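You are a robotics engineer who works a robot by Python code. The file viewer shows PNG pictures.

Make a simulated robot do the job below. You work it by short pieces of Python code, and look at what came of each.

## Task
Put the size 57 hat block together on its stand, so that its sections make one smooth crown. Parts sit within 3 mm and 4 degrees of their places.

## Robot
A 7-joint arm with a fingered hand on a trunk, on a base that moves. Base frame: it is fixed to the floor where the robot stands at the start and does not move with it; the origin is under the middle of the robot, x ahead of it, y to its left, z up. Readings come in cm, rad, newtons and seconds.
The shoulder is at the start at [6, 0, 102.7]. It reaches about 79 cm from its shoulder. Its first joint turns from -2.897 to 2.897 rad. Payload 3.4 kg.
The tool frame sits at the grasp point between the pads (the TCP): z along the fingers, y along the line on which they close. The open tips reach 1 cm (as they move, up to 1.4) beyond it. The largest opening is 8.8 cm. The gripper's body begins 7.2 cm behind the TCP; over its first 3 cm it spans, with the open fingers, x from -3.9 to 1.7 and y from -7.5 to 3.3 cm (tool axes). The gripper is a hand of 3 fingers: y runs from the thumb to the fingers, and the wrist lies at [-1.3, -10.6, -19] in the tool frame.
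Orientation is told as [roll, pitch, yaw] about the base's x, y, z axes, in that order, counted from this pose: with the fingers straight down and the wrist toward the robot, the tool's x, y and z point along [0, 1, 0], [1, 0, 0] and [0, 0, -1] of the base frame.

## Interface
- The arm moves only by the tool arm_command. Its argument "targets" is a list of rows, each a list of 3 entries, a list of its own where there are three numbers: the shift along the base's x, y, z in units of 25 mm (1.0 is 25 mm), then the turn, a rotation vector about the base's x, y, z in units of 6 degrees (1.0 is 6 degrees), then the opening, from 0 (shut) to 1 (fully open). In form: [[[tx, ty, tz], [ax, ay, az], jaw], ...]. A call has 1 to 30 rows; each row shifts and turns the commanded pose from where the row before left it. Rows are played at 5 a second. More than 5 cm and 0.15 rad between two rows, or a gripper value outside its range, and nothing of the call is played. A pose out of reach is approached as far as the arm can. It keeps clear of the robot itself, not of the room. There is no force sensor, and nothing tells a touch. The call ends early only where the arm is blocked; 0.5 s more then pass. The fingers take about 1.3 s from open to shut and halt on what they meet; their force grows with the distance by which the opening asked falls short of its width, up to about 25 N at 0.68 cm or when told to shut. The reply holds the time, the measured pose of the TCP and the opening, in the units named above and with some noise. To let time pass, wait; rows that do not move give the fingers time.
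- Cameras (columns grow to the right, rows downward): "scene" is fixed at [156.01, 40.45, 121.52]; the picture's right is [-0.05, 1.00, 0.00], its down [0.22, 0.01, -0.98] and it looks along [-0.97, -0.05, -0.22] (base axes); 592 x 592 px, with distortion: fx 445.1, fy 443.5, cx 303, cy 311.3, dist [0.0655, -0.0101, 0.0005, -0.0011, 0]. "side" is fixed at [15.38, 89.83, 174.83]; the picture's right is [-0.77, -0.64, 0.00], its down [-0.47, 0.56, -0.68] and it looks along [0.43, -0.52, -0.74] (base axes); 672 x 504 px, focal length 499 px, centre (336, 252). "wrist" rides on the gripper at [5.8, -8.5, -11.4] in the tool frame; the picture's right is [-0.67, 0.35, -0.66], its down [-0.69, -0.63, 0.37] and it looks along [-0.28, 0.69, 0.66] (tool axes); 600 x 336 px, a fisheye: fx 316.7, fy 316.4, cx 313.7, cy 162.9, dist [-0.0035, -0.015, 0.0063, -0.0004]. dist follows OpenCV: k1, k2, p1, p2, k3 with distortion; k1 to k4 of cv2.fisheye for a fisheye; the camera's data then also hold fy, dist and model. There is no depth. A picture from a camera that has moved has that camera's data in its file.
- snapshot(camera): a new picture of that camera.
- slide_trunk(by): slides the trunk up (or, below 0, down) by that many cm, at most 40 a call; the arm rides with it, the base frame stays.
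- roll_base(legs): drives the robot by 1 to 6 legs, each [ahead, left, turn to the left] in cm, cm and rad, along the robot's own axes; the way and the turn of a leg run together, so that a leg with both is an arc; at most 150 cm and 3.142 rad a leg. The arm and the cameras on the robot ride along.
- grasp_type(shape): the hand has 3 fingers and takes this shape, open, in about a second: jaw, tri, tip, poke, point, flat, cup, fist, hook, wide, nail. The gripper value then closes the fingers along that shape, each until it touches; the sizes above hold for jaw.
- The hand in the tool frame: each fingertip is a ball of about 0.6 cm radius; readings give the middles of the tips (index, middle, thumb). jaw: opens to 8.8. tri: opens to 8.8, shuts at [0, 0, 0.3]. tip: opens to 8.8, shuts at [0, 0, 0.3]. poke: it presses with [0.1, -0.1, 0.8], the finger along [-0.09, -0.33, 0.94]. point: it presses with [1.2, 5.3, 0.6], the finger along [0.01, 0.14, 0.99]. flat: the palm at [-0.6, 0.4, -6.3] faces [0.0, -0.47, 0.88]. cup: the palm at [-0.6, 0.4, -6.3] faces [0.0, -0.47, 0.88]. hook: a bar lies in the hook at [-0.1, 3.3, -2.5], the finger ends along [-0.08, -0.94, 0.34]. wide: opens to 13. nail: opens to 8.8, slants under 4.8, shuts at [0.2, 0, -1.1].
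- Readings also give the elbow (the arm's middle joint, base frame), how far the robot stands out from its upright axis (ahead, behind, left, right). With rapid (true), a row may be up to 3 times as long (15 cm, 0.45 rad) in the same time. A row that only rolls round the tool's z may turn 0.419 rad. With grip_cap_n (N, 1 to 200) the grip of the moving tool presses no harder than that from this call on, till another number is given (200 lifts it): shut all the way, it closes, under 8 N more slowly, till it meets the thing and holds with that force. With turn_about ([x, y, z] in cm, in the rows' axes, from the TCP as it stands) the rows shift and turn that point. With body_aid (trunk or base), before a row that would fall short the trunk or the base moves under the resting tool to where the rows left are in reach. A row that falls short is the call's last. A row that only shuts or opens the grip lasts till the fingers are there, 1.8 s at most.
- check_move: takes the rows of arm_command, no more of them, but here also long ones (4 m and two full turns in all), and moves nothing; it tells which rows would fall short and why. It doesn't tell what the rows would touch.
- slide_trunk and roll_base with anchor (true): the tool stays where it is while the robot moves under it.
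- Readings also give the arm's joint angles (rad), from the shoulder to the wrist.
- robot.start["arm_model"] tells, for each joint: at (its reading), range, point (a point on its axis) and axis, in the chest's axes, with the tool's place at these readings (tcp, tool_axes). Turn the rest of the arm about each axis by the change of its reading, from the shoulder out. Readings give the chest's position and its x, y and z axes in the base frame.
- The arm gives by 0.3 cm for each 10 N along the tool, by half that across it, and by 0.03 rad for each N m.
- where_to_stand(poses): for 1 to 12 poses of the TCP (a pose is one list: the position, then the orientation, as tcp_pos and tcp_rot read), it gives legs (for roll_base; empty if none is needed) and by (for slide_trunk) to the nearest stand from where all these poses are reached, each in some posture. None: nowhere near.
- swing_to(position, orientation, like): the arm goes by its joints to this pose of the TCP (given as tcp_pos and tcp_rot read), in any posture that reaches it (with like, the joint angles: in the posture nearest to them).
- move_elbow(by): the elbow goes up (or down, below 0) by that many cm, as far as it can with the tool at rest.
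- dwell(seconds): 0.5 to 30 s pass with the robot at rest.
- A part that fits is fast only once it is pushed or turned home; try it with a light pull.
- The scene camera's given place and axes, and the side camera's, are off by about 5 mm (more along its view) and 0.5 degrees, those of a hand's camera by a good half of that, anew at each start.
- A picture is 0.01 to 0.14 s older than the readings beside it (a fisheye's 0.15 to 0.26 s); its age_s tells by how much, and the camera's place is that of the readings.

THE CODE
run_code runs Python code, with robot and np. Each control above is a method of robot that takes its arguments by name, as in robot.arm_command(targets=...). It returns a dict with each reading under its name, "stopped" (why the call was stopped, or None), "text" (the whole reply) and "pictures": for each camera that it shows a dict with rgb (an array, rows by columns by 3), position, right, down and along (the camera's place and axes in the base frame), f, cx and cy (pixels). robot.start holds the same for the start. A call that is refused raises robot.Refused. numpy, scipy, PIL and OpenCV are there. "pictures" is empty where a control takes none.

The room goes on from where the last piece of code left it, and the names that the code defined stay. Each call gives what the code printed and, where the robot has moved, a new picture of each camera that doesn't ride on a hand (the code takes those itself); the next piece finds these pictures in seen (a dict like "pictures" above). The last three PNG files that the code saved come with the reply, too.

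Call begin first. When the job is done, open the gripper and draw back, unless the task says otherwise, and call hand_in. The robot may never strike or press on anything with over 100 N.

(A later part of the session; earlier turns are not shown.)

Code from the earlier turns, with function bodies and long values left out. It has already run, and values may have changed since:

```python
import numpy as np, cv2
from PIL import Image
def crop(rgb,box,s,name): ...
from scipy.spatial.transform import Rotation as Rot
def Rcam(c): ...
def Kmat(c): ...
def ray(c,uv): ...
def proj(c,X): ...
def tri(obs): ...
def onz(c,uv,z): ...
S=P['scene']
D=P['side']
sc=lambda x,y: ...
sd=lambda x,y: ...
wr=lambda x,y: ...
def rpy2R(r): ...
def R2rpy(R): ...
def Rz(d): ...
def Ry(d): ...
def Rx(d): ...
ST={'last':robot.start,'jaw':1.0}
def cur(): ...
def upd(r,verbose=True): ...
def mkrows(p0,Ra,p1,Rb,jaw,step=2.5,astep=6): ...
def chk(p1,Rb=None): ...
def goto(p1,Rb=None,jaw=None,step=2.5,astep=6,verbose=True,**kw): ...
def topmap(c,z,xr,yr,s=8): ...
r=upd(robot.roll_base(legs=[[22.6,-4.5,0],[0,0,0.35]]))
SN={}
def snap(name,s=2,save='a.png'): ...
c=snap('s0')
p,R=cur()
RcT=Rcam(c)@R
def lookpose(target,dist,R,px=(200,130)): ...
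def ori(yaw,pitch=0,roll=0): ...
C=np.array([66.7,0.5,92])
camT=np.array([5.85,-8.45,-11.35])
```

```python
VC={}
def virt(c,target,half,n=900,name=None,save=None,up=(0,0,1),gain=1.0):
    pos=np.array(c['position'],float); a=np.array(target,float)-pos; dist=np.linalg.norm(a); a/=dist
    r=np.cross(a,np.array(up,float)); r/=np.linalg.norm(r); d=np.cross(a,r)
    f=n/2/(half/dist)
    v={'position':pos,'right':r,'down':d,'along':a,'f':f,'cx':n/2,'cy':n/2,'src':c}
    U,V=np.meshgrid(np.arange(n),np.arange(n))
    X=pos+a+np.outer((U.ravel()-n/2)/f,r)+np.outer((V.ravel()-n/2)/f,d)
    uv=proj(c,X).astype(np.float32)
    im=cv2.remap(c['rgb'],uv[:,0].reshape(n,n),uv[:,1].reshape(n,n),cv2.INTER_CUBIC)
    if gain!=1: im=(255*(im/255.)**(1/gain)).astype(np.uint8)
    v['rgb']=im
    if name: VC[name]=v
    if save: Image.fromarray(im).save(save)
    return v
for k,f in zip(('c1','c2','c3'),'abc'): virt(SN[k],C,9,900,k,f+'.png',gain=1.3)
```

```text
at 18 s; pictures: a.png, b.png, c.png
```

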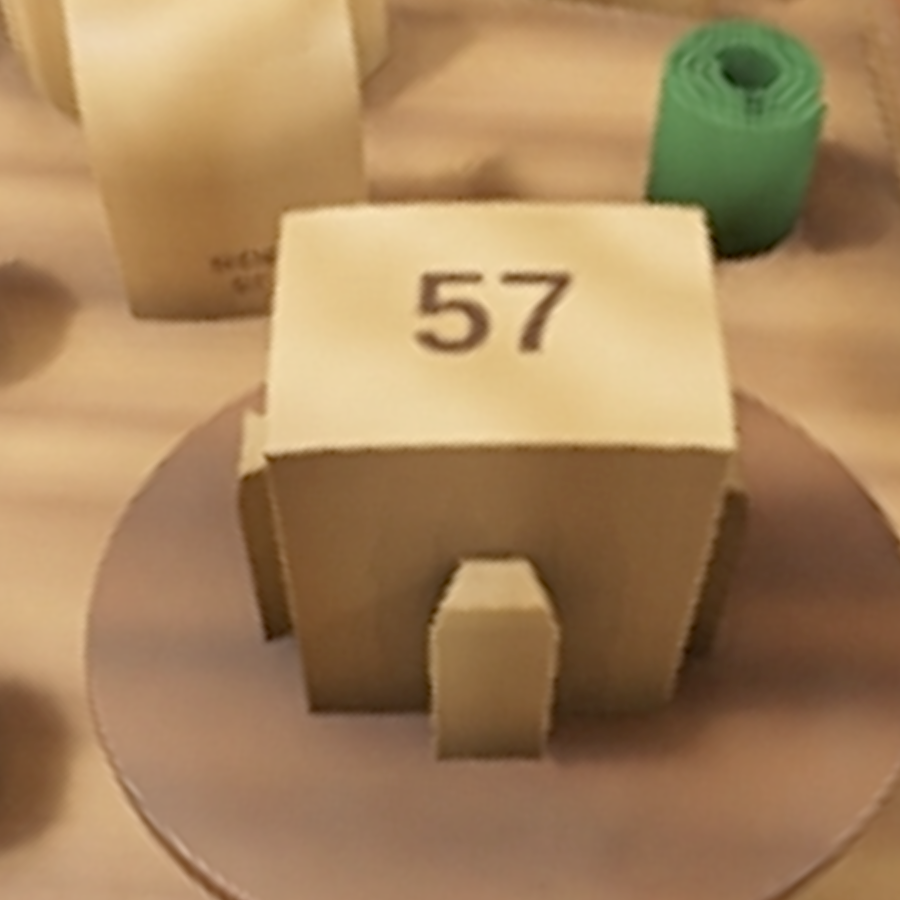

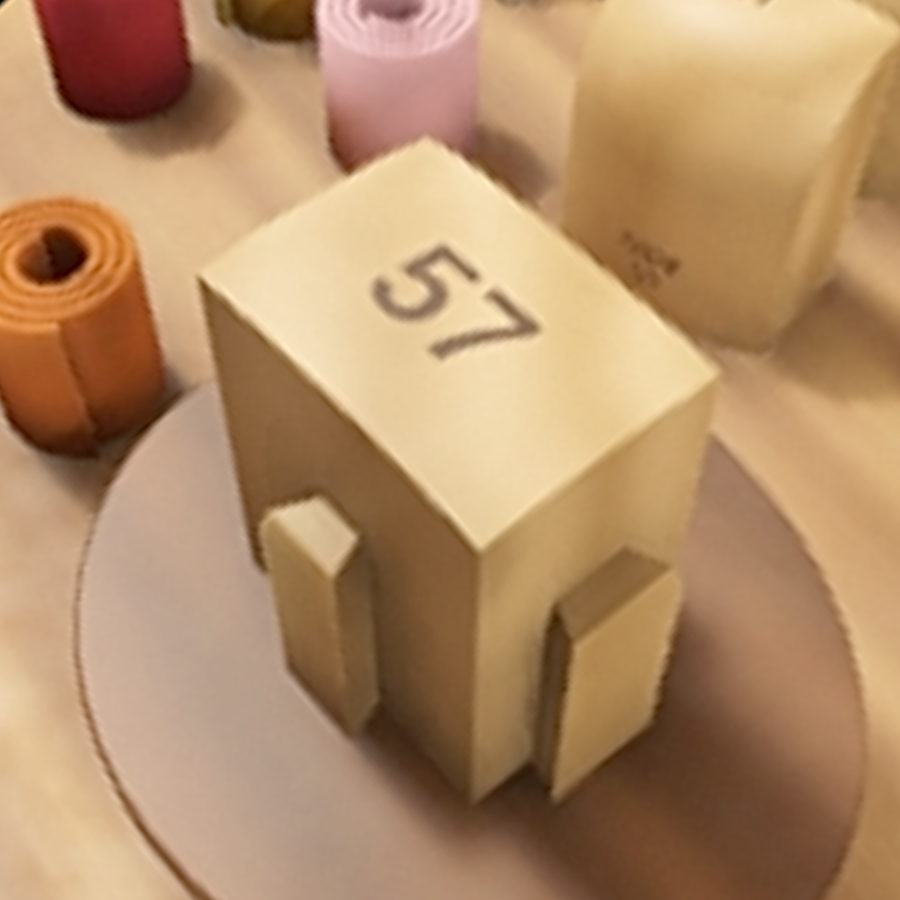

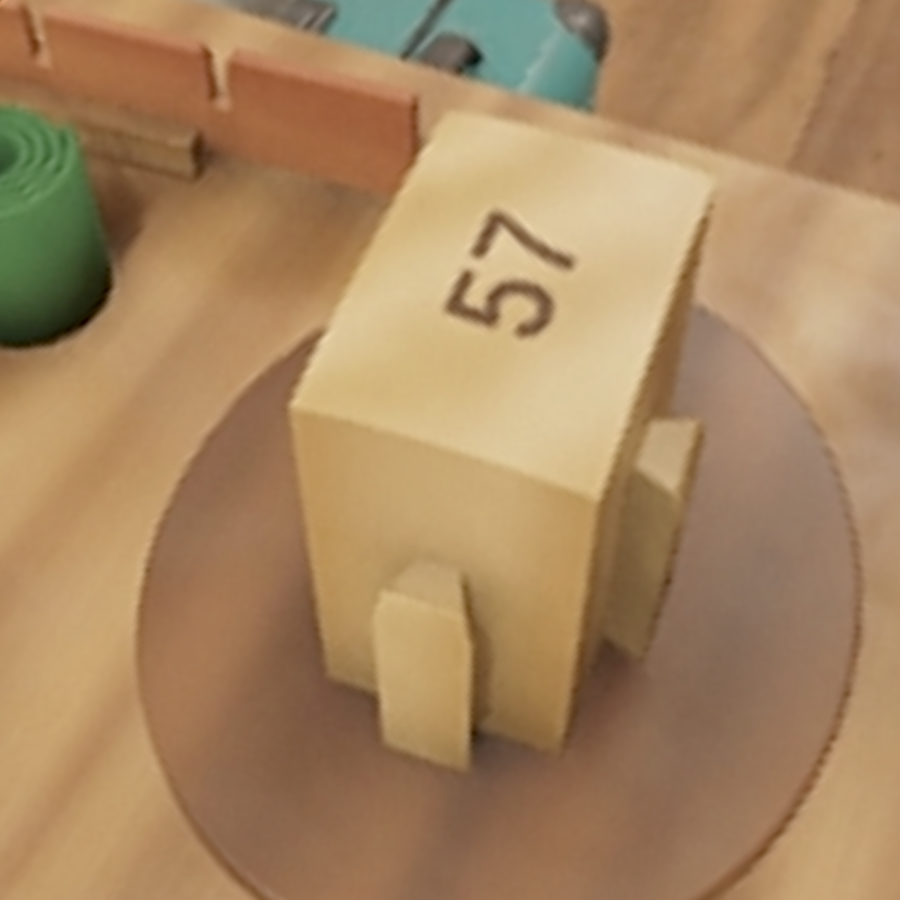

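```python
OBS={
'c1':dict(NLt=(267,453),NRt=(736,450),FLt=(283,213),FRt=(705,208),NLb=(309,712),NRb=(673,710),tNbL=(437,758),tNbR=(545,756),tNoL=(441,609),tNoR=(547,609),tNiL=(461,561),tNiR=(528,561)),
'c2':dict(NLt=(199,276),NRt=(481,552),FLt=(427,135),FRt=(720,372),NRb=(472,803),tNbL=(287,665),tNbR=(356,736),tNoL=(266,513),tNoR=(333,575),tNiL=(320,495),tNiR=(359,537)),
'c3':dict(NLt=(597,499),NRt=(714,182),FLt=(292,405),FRt=(449,110),NLb=(562,752),tNbL=(641,659),tNoL=(677,495),tNoR=(700,420),tNiL=(636,467),tNiR=(651,421))}
PT={}
for k in OBS['c1']:
    o=[(VC[v],OBS[v][k]) for v in OBS if k in OBS[v]]
    X,e=tri(o); PT[k]=X; print(k,X,e)
for a,b in [('NLt','NRt'),('FLt','FRt'),('NLt','FLt'),('NRt','FRt'),('NLb','NRb'),('tNbL','tNbR'),('tNoL','tNoR'),('tNiL','tNiR')]:
    d=PT[a]-PT[b]; print(a,b,np.linalg.norm(d).round(2),np.degrees(np.arctan2(d[1],d[0])).round(1))
zb=(PT['NLb'][2]+PT['NRb'][2])/2
a,b=onz(VC['c2'],(553,802),zb),onz(VC['c2'],(653,720),zb); print('right tongue',a,b,np.linalg.norm(a-b))
a,b=onz(VC['c3'],(384,743),zb),onz(VC['c3'],(470,772),zb); print('left tongue',a,b,np.linalg.norm(a-b))
```

```text
NLt [62.34  1.95 96.58] [[-6.5, 2.3], [-9.1, 8.9], [-12.4, -12.8]]
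NRt [65.43 -5.   96.63] [[-5.0, -0.4], [-14.4, 13.5], [-11.7, -11.3]]
FLt [67.1   4.09 96.8 ] [[-6.4, 1.0], [-7.7, 11.1], [-10.6, -13.9]]
FRt [70.2  -2.88 96.88] [[-6.6, -0.1], [-10.1, 14.2], [-8.6, -12.9]]
NLb [62.21  1.92 87.18] [[-4.7, 6.9], [-4.5, -7.2]]
NRb [65.53 -5.08 87.44] [[-3.2, -7.8], [-3.8, 8.0]]
tNbL [62.48 -0.88 87.2 ] [[-6.4, -1.5], [-7.9, 9.2], [-7.9, -8.1]]
tNbR [63.61 -2.92 87.21] [[-3.6, -9.4], [-4.5, 9.0]]
tNoL [62.59 -1.02 93.27] [[-4.4, 0.5], [-10.2, 8.6], [-10.9, -9.3]]
tNoR [63.4  -2.7  93.26] [[-4.6, -3.0], [-13.9, 12.6], [-11.8, -9.4]]
tNiL [63.58 -0.97 93.33] [[-5.0, 1.1], [-11.9, 10.1], [-12.7, -11.5]]
tNiR [64.07 -2.04 93.29] [[-6.0, 1.0], [-11.2, 10.7], [-11.6, -11.4]]
NLt NRt 7.61 114.0
FLt FRt 7.63 114.0
NLt FLt 5.22 -155.8
NRt FRt 5.23 -156.0
NLb NRb 7.75 115.4
tNbL tNbR 2.33 119.0
tNoL tNoR 1.87 115.7
tNiL tNiR 1.18 114.6
right tongue [67.26 -5.3  87.31] [69.85 -4.12 87.31] 2.8461377338421174
left tongue [64.82  4.45 87.31] [63.08  3.68 87.31] 1.9027611515899683
at 18 s; pictures: none, as the robot has not moved
```

```python
import time
t0=time.time()
L=[robot.snapshot(camera='wrist') for _ in range(6)]
print(time.time()-t0)
for r in L:
    c=r['pictures']['wrist']; print(c['position'],c['along'],c['right'],r['taken'])
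print(L[0]['text'])
for i in range(4):
    r=robot.dwell(seconds=0.5); print(r['clock'],r['tcp_pos'],r['tcp_rot'],r['joint angles'],r['robot x, y, heading'],r['chest position'])
upd(r)
```

```text
3.5877318382263184
[ 54.56  13.15 115.94] [ 0.2305 -0.714  -0.6611] [-0.2888 -0.699   0.6542] 
[ 54.56  13.15 115.94] [ 0.2305 -0.714  -0.6611] [-0.2888 -0.699   0.6542] 
[ 54.56  13.15 115.94] [ 0.2305 -0.714  -0.6611] [-0.2888 -0.699   0.6542] 
[ 54.56  13.15 115.94] [ 0.2305 -0.714  -0.6611] [-0.2888 -0.699   0.6542] 
[ 54.56  13.15 115.94] [ 0.2305 -0.714  -0.6611] [-0.2888 -0.699   0.6542] 
[ 54.56  13.15 115.94] [ 0.2305 -0.714  -0.6611] [-0.2888 -0.699   0.6542] 
taken
18.1 [55.35, 3.03, 104.89] [0.001, -0.001, -0.871] [-0.702, -0.464, -0.365, 2.236, -0.817, 1.428, 1.752] [22.33, -4.69, 0.349] [22.37, -4.53, 102.66]
18.6 [55.35, 3.03, 104.89] [0.001, -0.001, -0.871] [-0.702, -0.464, -0.365, 2.236, -0.817, 1.428, 1.752] [22.33, -4.69, 0.349] [22.37, -4.53, 102.66]
19.1 [55.35, 3.03, 104.89] [0.001, -0.001, -0.871] [-0.702, -0.464, -0.365, 2.236, -0.817, 1.428, 1.752] [22.33, -4.69, 0.349] [22.37, -4.53, 102.66]
19.6 [55.35, 3.03, 104.89] [0.001, -0.001, -0.871] [-0.702, -0.464, -0.365, 2.236, -0.817, 1.428, 1.752] [22.33, -4.69, 0.349] [22.37, -4.53, 102.66]
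t 19.6 pos [55.35, 3.03, 104.89] rpy [  0.1  -0.1 -49.9] w 8.79 stop None q [-0.702, -0.464, -0.365, 2.236, -0.817, 1.428, 1.752]
at 20 s; pictures: scene, side
```

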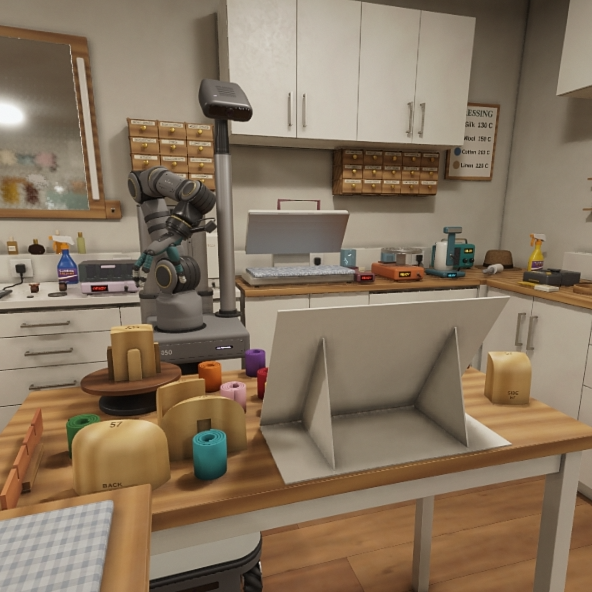

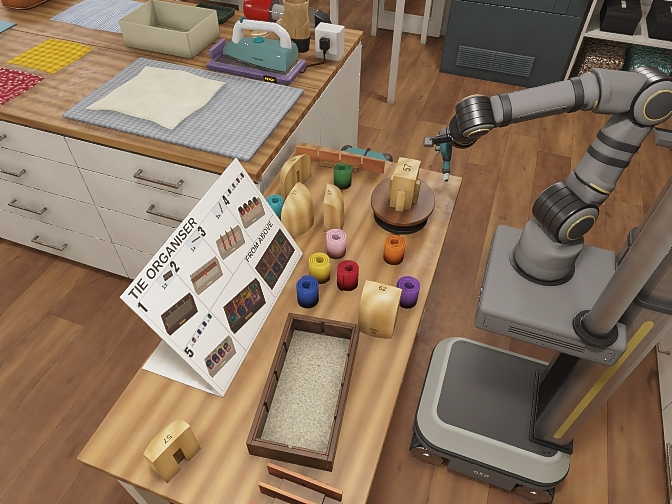

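```python
print('sign top R',tri([(S,(277,311)),(D,(236,158))]))
print('sign top L',tri([(S,(510,297)),(D,(120,297))]))
print('sign bot R',tri([(S,(260,426)),(D,(302.5,253))]))
print('sign foot back R',onz(S,(285,484),80))
LOG=[]
def upd(r,verbose=True):
    ST['last']=r; LOG.append({k:v for k,v in r.items() if k not in('pictures','text')}|{'cmd':ST.get('cmd')})
    if verbose:
        p,R=cur(); s=''
        if ST.get('cmd') is not None:
            s=' meas-cmd %s %s'%((p-ST['cmd'][0]).round(2),np.degrees(Rot.from_matrix(R@ST['cmd'][1].T).as_rotvec()).round(1))
        print('t',r['clock'],'pos',r['tcp_pos'],'rpy',np.degrees(r['tcp_rot']).round(1),'w',r['gripper_width'],'stop',r['stopped'],'q',np.round(r['joint angles'],2).tolist(),s)
    return r
ST['cmd']=cur()
def goto(p1,Rb=None,jaw=None,step=2.5,astep=6,verbose=True,**kw):
    p0,Ra=ST['cmd']
    if Rb is None: Rb=Ra
    if jaw is not None: ST['jaw']=jaw
    rows=mkrows(p0,Ra,p1,Rb,ST['jaw'],step,astep)
    ST['cmd']=(np.array(p1,float),Rb)
    for i in range(0,len(rows),30):
        r=robot.arm_command(targets=rows[i:i+30],**kw)
        if r['stopped']:
            print('STOPPED',r['text']); ST['last']=r; ST['cmd']=cur(); break
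    upd(r,verbose)
    return r
def snap(name,s=2,save=None):
    r=robot.snapshot(camera='wrist'); c=r['pictures']['wrist']; c['tcp']=cur(); c['cmd']=ST['cmd']; SN[name]=c
    if save: crop(c['rgb'],(0,0,600,336),s,save)
    return c
def chk(p1,Rb=None):
    p0,Ra=ST['cmd']
    if Rb is None: Rb=Ra
    rows=mkrows(p0,Ra,p1,Rb,ST['jaw'],step=10,astep=20)
    return robot.check_move(targets=rows)['text'].split('\nfingertips')[0]
G=np.array([87,14,85])
for yaw,pitch in ((20,0),(20,30),(70,0),(100,10),(130,15),(-20,10),(60,35)):
    q=lookpose(G,32,ori(yaw,pitch)); print(yaw,pitch,q.round(1),chk(q,ori(yaw,pitch)))
```

```text
sign top R (array([ 91.48,  33.69, 106.67]), [[2.3, 1.7], [1.0, -1.6]])
sign top L (array([ 77.07,  73.17, 106.67]), [[2.9, -0.0], [2.7, -0.8]])
sign bot R (array([77.42, 28.67, 80.69]), [[2.1, 1.3], [1.2, -1.4]])
sign foot back R [94.22 34.59 80.  ]
20 0 [79.7  3.8 99.5] every row is in reach
20 30 [ 87.8   6.7 102.7] would fall short: row 4 (row 4: the arm is stretched; short by 5.9 cm and 0.244 rad; no clear posture reaches the last pose from here; it does with the base 20.0 cm ahead and 0.0 to the left; with body_aid the robot looks for a place from which the rows are in reach)
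70 0 [90.1  1.8 99.5] would fall short: row 6 (row 6: the arm is stretched; short by 3.1 cm and 0.175 rad; no clear posture reaches the last pose from here; it does with the base 7.1 cm ahead and -7.1 to the left; it does with the tool turned by [-0.175, -0.489, 0.0] rad about the base axes; with body_aid the robot looks for a place from which the rows are in reach)
100 10 [ 95.4   7.6 101.1] would fall short: row 7, 8 (row 7: the arm is stretched; short by 5.2 cm and 0.332 rad; no clear posture reaches the last pose from here; it does with the base 30.0 cm ahead and 0.0 to the left; with body_aid the robot looks for a place from which the rows are in reach)
130 15 [ 96.5  13.8 101.7] would fall short: row 7, 8, 9 (row 7: the arm is stretched; short by 3.7 cm and 0.262 rad; no clear posture reaches the last pose from here; it does with the base 30.0 cm ahead and 0.0 to the left; with body_aid the robot looks for a place from which the rows are in reach)
-20 10 [ 77.3   9.9 101.1] every row is in reach
60 35 [ 93.1  10.3 102.8] would fall short: row 5, 6 (row 5: the arm is stretched; short by 5.3 cm and 0.279 rad; no clear posture reaches the last pose from here; it does with the base 30.0 cm ahead and 0.0 to the left; with body_aid the robot looks for a place from which the rows are in reach)
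at 20 s; pictures: scene, side
```

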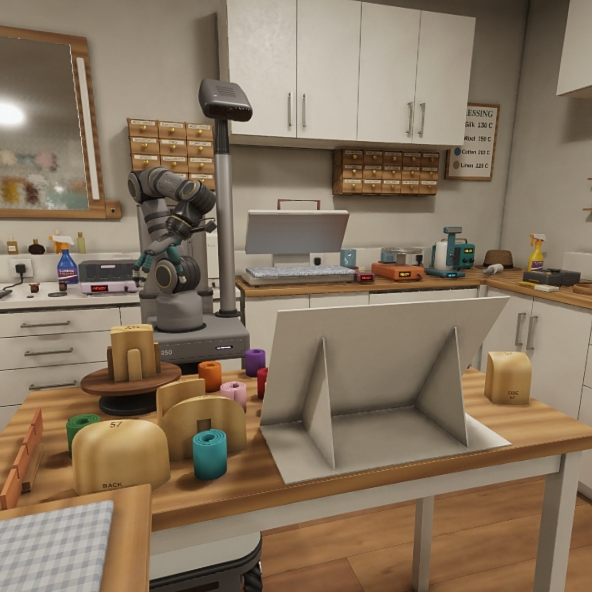

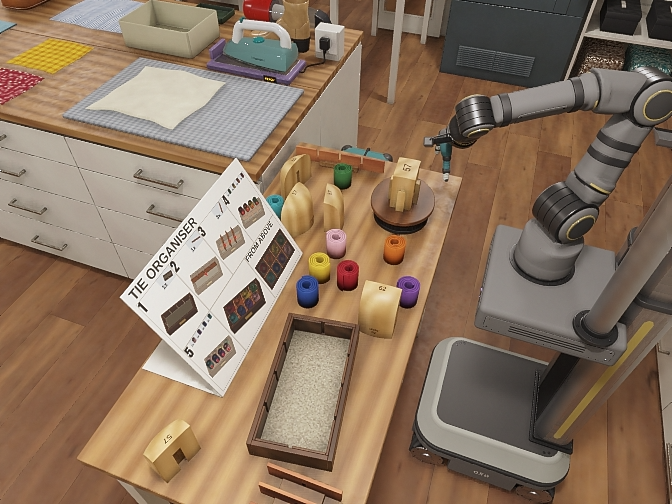

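```python
h=0.35; U=np.array([np.cos(h),np.sin(h),0]); V=np.array([-np.sin(h),np.cos(h),0])
uv=lambda X:(np.round(X@U,1),np.round(X@V,1),np.round(X[2],1))
for px in [(266,614),(276,600),(195,590),(208,632),(200,655),(30,455)]:
    print(px,uv(onz(SN['c1'],wr(*px),0)),uv(onz(SN['c1'],wr(*px),25)))
for px in [(130,520),(265,595),(400,670)]:
    print('edge',uv(onz(SN['c1'],wr(*px),80)))
D2=seen['side']; S2=seen['scene']
print('plate FL top',uv(tri([(S2,(249,337)),(D2,(477,312))])[0]),tri([(S2,(249,337)),(D2,(477,312))]))
print('plate FL bot',uv(tri([(S2,(247,355)),(D2,(476,327))])[0]))
print(uv(np.array([22.33,-4.69,0])))
```

```text
(266, 614) (np.float64(52.8), np.float64(-40.0), np.float64(0.0)) (np.float64(51.2), np.float64(-36.4), np.float64(25.0))
(276, 600) (np.float64(56.0), np.float64(-40.1), np.float64(0.0)) (np.float64(53.7), np.float64(-36.5), np.float64(25.0))
(195, 590) (np.float64(48.0), np.float64(-27.7), np.float64(0.0)) (np.float64(47.4), np.float64(-26.7), np.float64(25.0))
(208, 632) (np.float64(43.4), np.float64(-33.5), np.float64(0.0)) (np.float64(43.8), np.float64(-31.3), np.float64(25.0))
(200, 655) (np.float64(39.1), np.float64(-34.5), np.float64(0.0)) (np.float64(40.4), np.float64(-32.1), np.float64(25.0))
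(30, 455) (np.float64(44.1), np.float64(9.0), np.float64(0.0)) (np.float64(44.4), np.float64(2.1), np.float64(25.0))
edge (np.float64(46.7), np.float64(-19.8), np.float64(80.0))
edge (np.float64(48.5), np.float64(-28.0), np.float64(80.0))
edge (np.float64(49.5), np.float64(-36.7), np.float64(80.0))
plate FL top (np.float64(37.8), np.float64(6.9), np.float64(85.4)) (array([33.13, 19.46, 85.36]), [[2.5, 1.9], [2.3, -3.5]])
plate FL bot (np.float64(36.8), np.float64(6.5), np.float64(79.6))
(np.float64(19.4), np.float64(-12.1), np.float64(0.0))
at 20 s; pictures: none, as the robot has not moved
```

```python
goto([58,0,110],ori(0))
r=robot.roll_base(legs=[[9,3,0]]); ST['last']=r; ST['cmd']=cur(); upd(r); print(r['robot x, y, heading'],r['stands out'])
for yaw,pitch in ((20,0),(20,30),(70,0),(100,0),(130,0),(-20,10),(60,20),(-50,10)):
    q=lookpose(G,32,ori(yaw,pitch)); print(yaw,pitch,q.round(1),chk(q,ori(yaw,pitch)))
```

```text
t 21.9 pos [57.88, -0.33, 109.95] rpy [ 0.2  0.5 -0.1] w 8.79 stop None q [-0.88, -0.88, -0.62, 2.18, -0.9, 1.24, 0.76]  meas-cmd [-0.12 -0.33 -0.05] [ 0.2  0.5 -0.1]
t 23.1 pos [65.55, 5.75, 109.93] rpy [ 0.2  0.5 -0.2] w 8.79 stop None q [-0.88, -0.88, -0.62, 2.18, -0.9, 1.24, 0.77]  meas-cmd [0. 0. 0.] [0. 0. 0.]
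[29.83, 1.56, 0.347] [40.6, 26.3, 27.5, 26.0]
20 0 [79.7  3.8 99.5] every row is in reach
20 30 [ 87.8   6.7 102.7] every row is in reach
70 0 [90.1  1.8 99.5] every row is in reach
100 0 [95.8  5.  99.5] would fall short: row 5, 6 (row 5: the arm is stretched; short by 0.8 cm and 0.035 rad; no clear posture reaches the last pose from here; it does with the base 20.0 cm ahead and 0.0 to the left; with body_aid the robot looks for a place from which the rows are in reach)
130 0 [99.1 10.6 99.5] would fall short: row 5, 6, 7 (row 5: the arm is stretched; short by 0.9 cm and 0.052 rad; no clear posture reaches the last pose from here; it does with the base 30.0 cm ahead and 0.0 to the left; with body_aid the robot looks for a place from which the rows are in reach)
-20 10 [ 77.3   9.9 101.1] every row is in reach
60 20 [ 90.8   6.3 102.2] would fall short: row 4 (row 4: the arm is stretched; short by 0.6 cm and 0.017 rad; the last pose is in reach with the trunk moved by 5.0 cm; with body_aid the robot looks for a place from which the rows are in reach)
-50 10 [ 76.6  15.3 101.1] every row is in reach
at 23 s; pictures: scene, side
```

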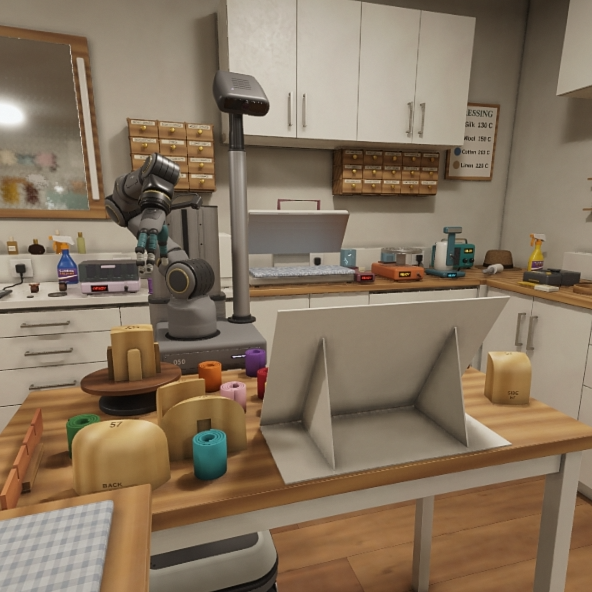

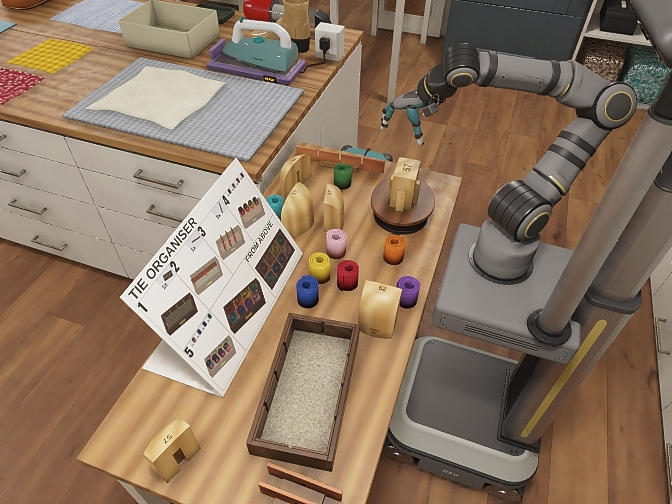

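```python
goto([79.7,3.8,104],ori(20)); goto(lookpose(G,32,ori(20))+[0,0,1],ori(20)); snap('g1',2,'a.png')
goto(lookpose(G,32,ori(20,28)),ori(20,28)); snap('g2',2,'b.png')
goto(lookpose(G,32,ori(70,0)),ori(70,0)); snap('g3',2)
q=[93,2,99]; print(chk(q,ori(110,0)))
goto(q,ori(110,0)); snap('g4',2,'c.png')
```

```text
t 24.9 pos [79.7, 3.7, 103.85] rpy [ 0.2  0.  19.9] w 8.79 stop None q [-1.4, -0.86, -1.32, 1.84, -0.96, 0.95, 0.23]  meas-cmd [ 0.   -0.1  -0.15] [ 0.2  0.1 -0.1]
t 25.8 pos [79.62, 3.76, 100.5] rpy [ 0.1 -0.1 19.8] w 8.79 stop None q [-1.39, -0.88, -1.38, 1.92, -1.04, 0.86, 0.28]  meas-cmd [-0.05  0.01  0.02] [ 0.1 -0.  -0.2]
t 27.4 pos [87.12, 6.41, 102.49] rpy [ 0.2 28.1 20. ] w 8.77 stop None q [-2.41, -1.02, -1.86, 0.73, -0.99, 1.64, -0.02]  meas-cmd [-0.08 -0.09 -0.18] [ 0.1  0.1 -0.1]
t 30.2 pos [90.08, 1.8, 99.33] rpy [-0.2  0.3 70. ] w 8.77 stop None q [-2.14, -1.27, -1.53, 0.76, -0.83, 1.49, -1.05]  meas-cmd [-0.06 -0.   -0.15] [-0.4 -0.   0. ]
would fall short: row 1, 2 (row 1: the arm is stretched; short by 0.9 cm and 0.209 rad; no clear posture reaches the last pose from here; it does with the base 20.0 cm ahead and 0.0 to the left; with body_aid the robot looks for a place from which the rows are in reach)
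t 31.1 pos [90.67, 1.75, 99.41] rpy [-0.1  0.1 78.7] w 8.77 stop None q [-2.43, -1.29, -1.6, 0.25, -0.82, 1.73, -1.34]  meas-cmd [-2.33 -0.25  0.41] [ -0.   -0.1 -31.3]
at 31 s; pictures: scene, side, a.png, b.png, c.png
```

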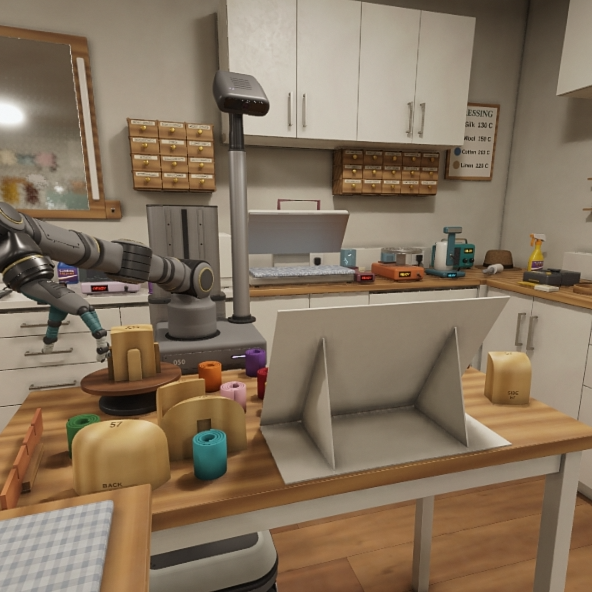

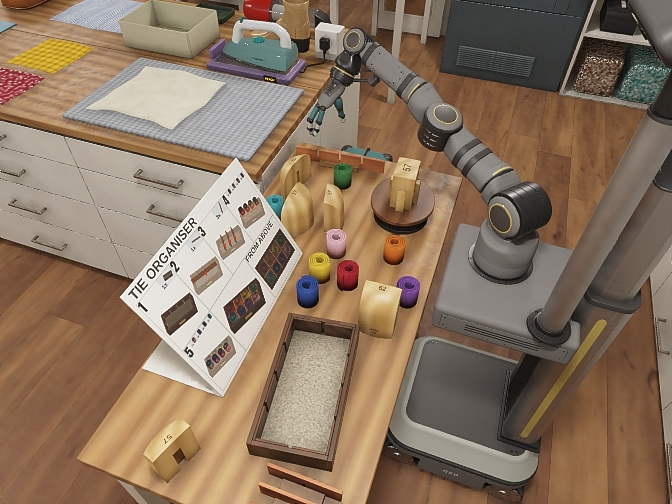

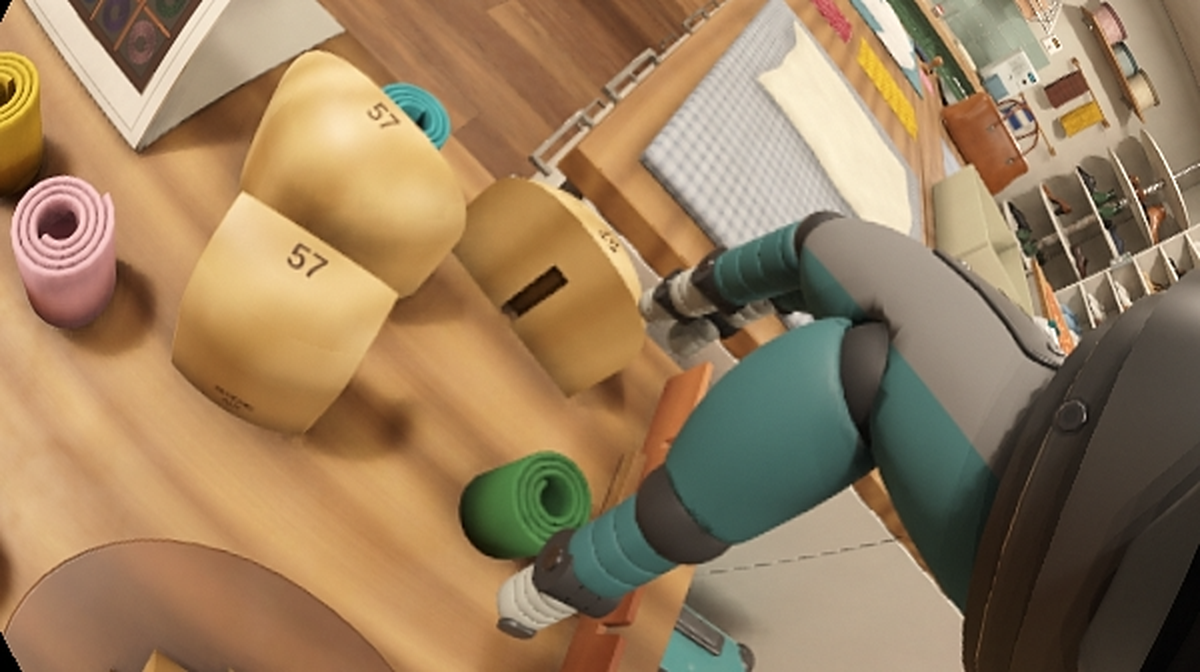

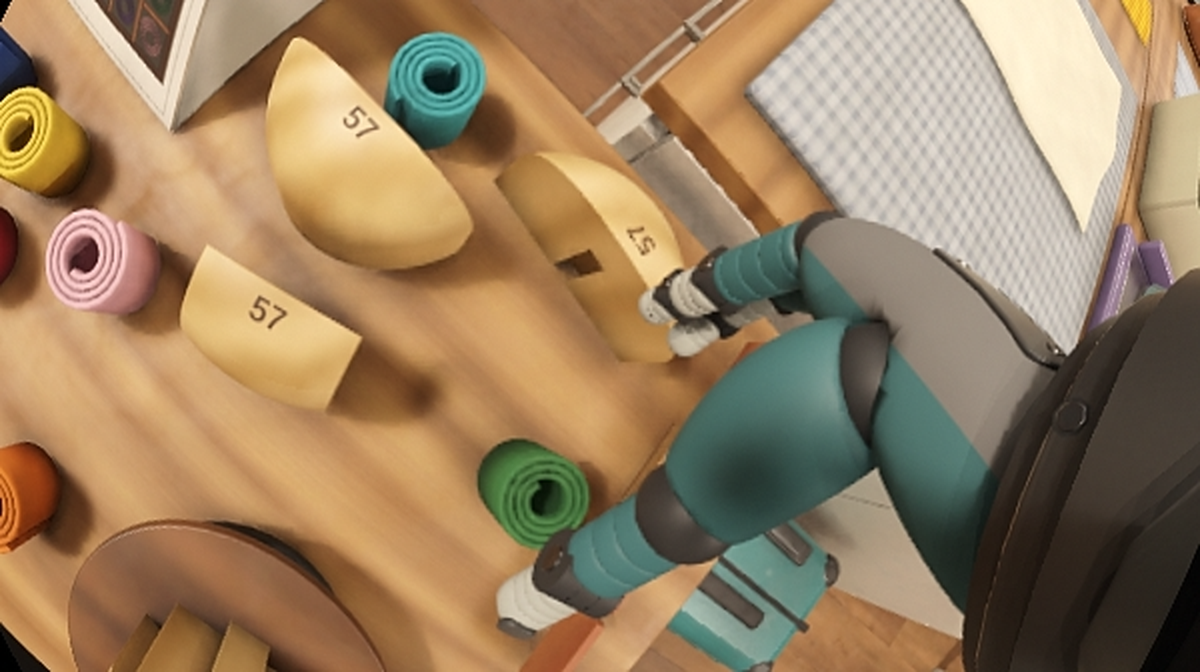

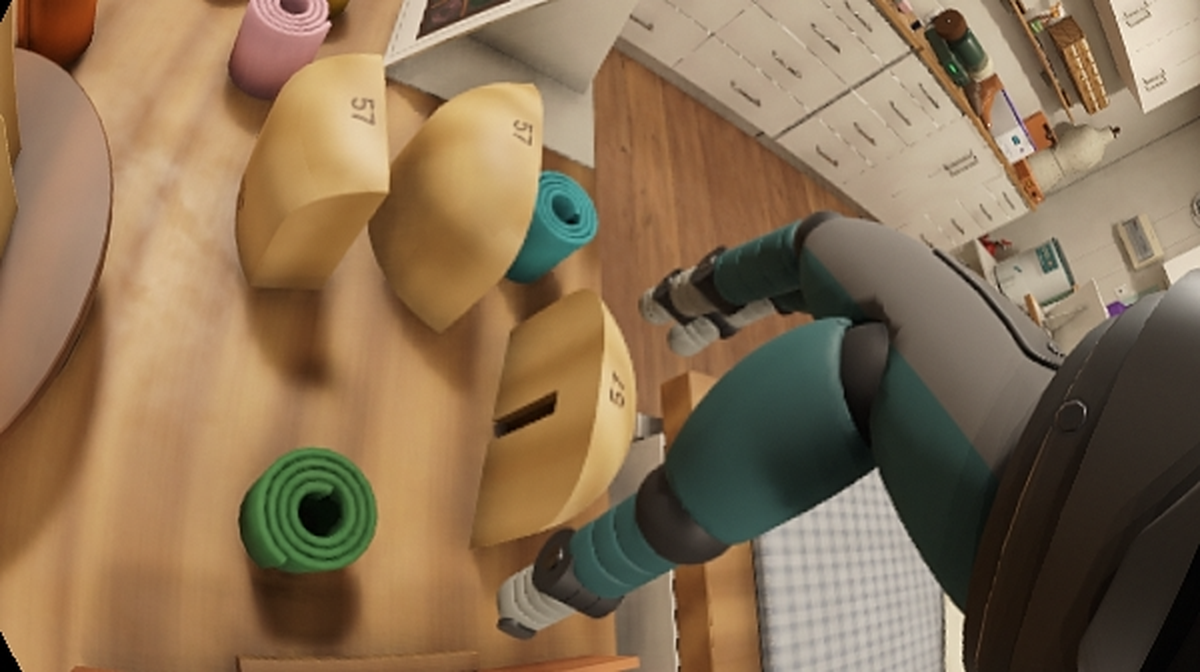

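```python
print(ST['last']['text'])
def goto(p1,Rb=None,jaw=None,step=2.5,astep=6,verbose=True,force=False,**kw):
    p0,Ra=ST['cmd']
    if Rb is None: Rb=Ra
    if not force:
        t=chk(p1,Rb)
        if not t.startswith('every row'): raise RuntimeError(t)
    if jaw is not None: ST['jaw']=jaw
    rows=mkrows(p0,Ra,p1,Rb,ST['jaw'],step,astep)
    ST['cmd']=(np.array(p1,float),Rb)
    for i in range(0,len(rows),30):
        r=robot.arm_command(targets=rows[i:i+30],**kw)
        if r['stopped']:
            print('STOPPED',r['text']); ST['last']=r; ST['cmd']=cur(); break
    upd(r,verbose)
    if verbose: print('    elbow',r['elbow'])
    extra=[l for l in r['text'].split('\n') if l.split(':')[0] not in r]
    if extra: print('    >>',extra)
    return r
def sync(r):
    ST['last']=r; ST['cmd']=cur(); upd(r); print('    elbow',r['elbow'],r['robot x, y, heading'],r['trunk travel left (down, up)']); return r
ST['cmd']=cur(); SN['g4']['cmd']=None
goto([80,8,106],ori(30))
sync(robot.move_elbow(by=15))
```

```text
clock: 31.1
tcp_pos: [90.67, 1.75, 99.41]
tcp_rot: [-0.002, 0.001, 1.373]
gripper_width: 8.77
shape: jaw
fingertips: [[0.47, 4.92, 0.23], [-0.92, 4.99, 0.31], [-0.02, -5.02, 0.09]]
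joint angles: [-2.429, -1.288, -1.602, 0.248, -0.82, 1.726, -1.339]
elbow: [60.32, -2.2, 109.84]
out of reach, approached as far as the arm can: row 2 (row 2: the arm is stretched; short by 0.4 cm and 0.052 rad)
joints allow a turn about the tool's z of: [0.0, 0.0]
trunk travel left (down, up): [-50.0, 9.0]
robot x, y, heading: [29.82, 1.55, 0.347]
stands out: [61.7, 26.3, 27.5, 35.7]
chest position: [30.19, 1.51, 102.73]
chest axes: [[0.9401, 0.341, 0.0], [-0.341, 0.9401, 0.0001], [0.0, -0.0001, 1.0]]
t 33.6 pos [79.69, 8.01, 105.86] rpy [-0.1  0.3 29.7] w 8.77 stop None q [-1.48, -0.73, -1.37, 1.75, -0.72, 0.93, 0.01]  meas-cmd [-0.31  0.01 -0.14] [-0.3  0.2 -0.3]
    elbow [43.12, -11.79, 122.47]
t 34.9 pos [79.68, 8.05, 105.88] rpy [-0.2  0.2 29.8] w 8.77 stop None q [-1.45, -0.2, -1.73, 1.75, 0.14, 0.79, -0.58]  meas-cmd [0. 0. 0.] [0. 0. 0.]
    elbow [40.09, -1.18, 128.25] [29.82, 1.55, 0.347] [-50.0, 9.0]
at 35 s; pictures: scene, side
```

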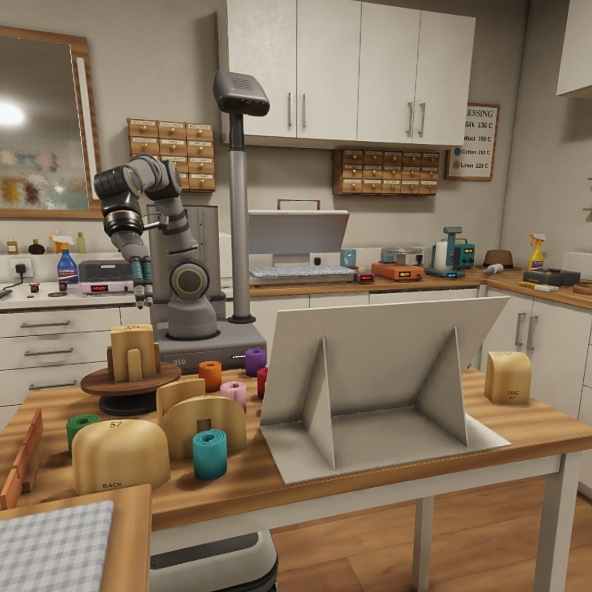

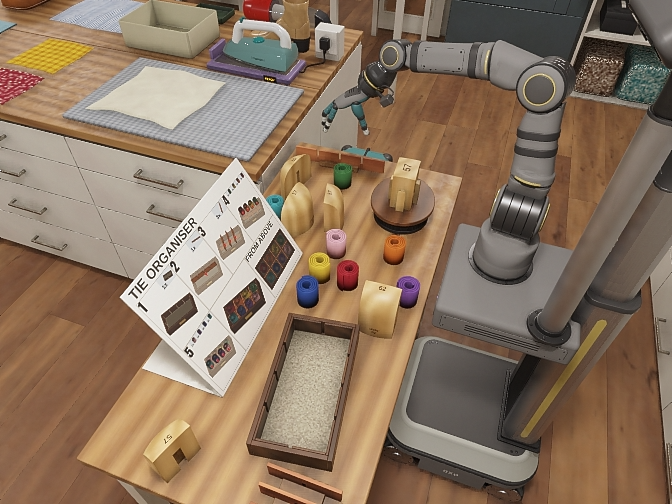

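```python
names=[]
seq=[(30,25),(55,20),(80,15),(105,15),(130,10),(155,10),(130,25),(100,30),(65,35),(30,40),(0,30),(-25,25),(-50,20),(-75,15),(-100,15),(-125,10),(-90,30),(-50,35),(-10,40)]
for i,(yaw,pitch) in enumerate(seq):
    R=ori(yaw,pitch); q=lookpose([69,4,90],32,R,px=(220,150))
    try:
        goto(q,R,verbose=False); snap('k%d'%i); names.append('k%d'%i); print(i,yaw,pitch,q.round(1),ST['last']['elbow'],(cur()[0]-q).round(2),np.degrees(Rot.from_matrix(cur()[1]@R.T).as_rotvec()).round(1))
    except RuntimeError as e: print(i,yaw,pitch,q.round(1),str(e)[:150])
ims=[SN[n]['rgb'] for n in names]
while len(ims)%3: ims.append(ims[0]*0)
Image.fromarray(np.vstack([np.hstack(ims[i:i+3]) for i in range(0,len(ims),3)])).save('a.png')
```

```text
0 30 25 [ 68.3  -1.3 107.5] [36.71, -2.04, 128.19] [ 0.14  0.21 -0.12] [ 0.3 -0.2 -0.3]
1 55 20 [ 69.8  -2.4 107.2] [37.93, -4.67, 127.68] [ 0.14  0.09 -0.12] [ 0.3  0.2 -0.3]
2 80 15 [ 72.1  -2.9 106.7] [41.69, -10.06, 124.55] [ 0.23 -0.01 -0.06] [0.2 0.3 0.2]
3 105 15 [ 74.7  -0.9 106.7] [47.34, -10.41, 121.67] [ 0.21  0.02 -0.14] [0.1 0.4 0.3]
4 130 10 [ 77.2   0.8 106.1] [53.4, -8.39, 117.95] [ 0.19 -0.05 -0.11] [0.1 0.5 0.4]
5 155 10 [ 77.8   4.6 106.1] would fall short: row 2 (row 2: joint 3, 6 at its end (1 is at the shoulder); short by 0.5 cm and 0.052 rad; the last pose is in reach with the trunk 
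6 130 25 [ 74.4   4.2 107.5] [48.26, -7.25, 123.2] [ 0.07  0.06 -0.22] [0.1 0.3 0.3]
7 100 30 [ 73.5   3.  107.7] [45.16, -5.92, 125.26] [-0.02  0.04 -0.15] [ 0.   0.1 -0.2]
8 65 35 [ 72.8   2.  107.8] [44.75, -3.64, 126.31] [ 0.14 -0.03 -0.07] [0.1 0.1 0.1]
9 30 40 [ 72.3   1.  107.8] [46.09, -3.6, 125.65] [ 0.04  0.02 -0.08] [ 0.2 -0.1 -0. ]
10 0 30 [ 67.3  -0.3 107.7] [37.87, 7.31, 128.54] [ 0.15  0.07 -0.13] [ 0.2 -0.3  0.1]
11 -25 25 [ 64.2   1.5 107.5] [34.74, 15.07, 126.21] [-0.    0.13 -0.14] [ 0.3 -0.1 -0.4]
12 -50 20 [ 62.6   4.9 107.2] [32.63, 20.93, 121.55] [ 0.06  0.13 -0.1 ] [ 0.2 -0.5  0. ]
13 -75 15 [ 63.3   8.9 106.7] [33.25, 25.03, 117.59] [ 0.04 -0.02 -0.04] [-0.  -0.2  0.1]
14 -100 15 [ 65.9  10.9 106.7] [38.4, 26.23, 115.81] [-0.    0.07 -0.  ] [-0.  -0.3  0.1]
15 -125 10 [ 69.9  12.8 106.1] [43.33, 23.67, 117.93] [-0.05 -0.04  0.01] [-0.2  0.   0.1]
16 -90 30 [ 64.7   5.7 107.7] [35.42, 18.37, 124.37] [ 0.09  0.07 -0.08] [-0.1 -0.4  0.1]
17 -50 35 [ 65.6   1.4 107.8] [36.91, 10.56, 128.05] [ 0.01  0.02 -0.06] [ 0.  -0.3 -0.2]
18 -10 40 [ 69.6  -0.4 107.8] [42.29, -3.0, 127.19] [ 0.04 -0.23 -0.02] [ 0.3 -0.2 -0.3]
at 66 s; pictures: scene, side
```

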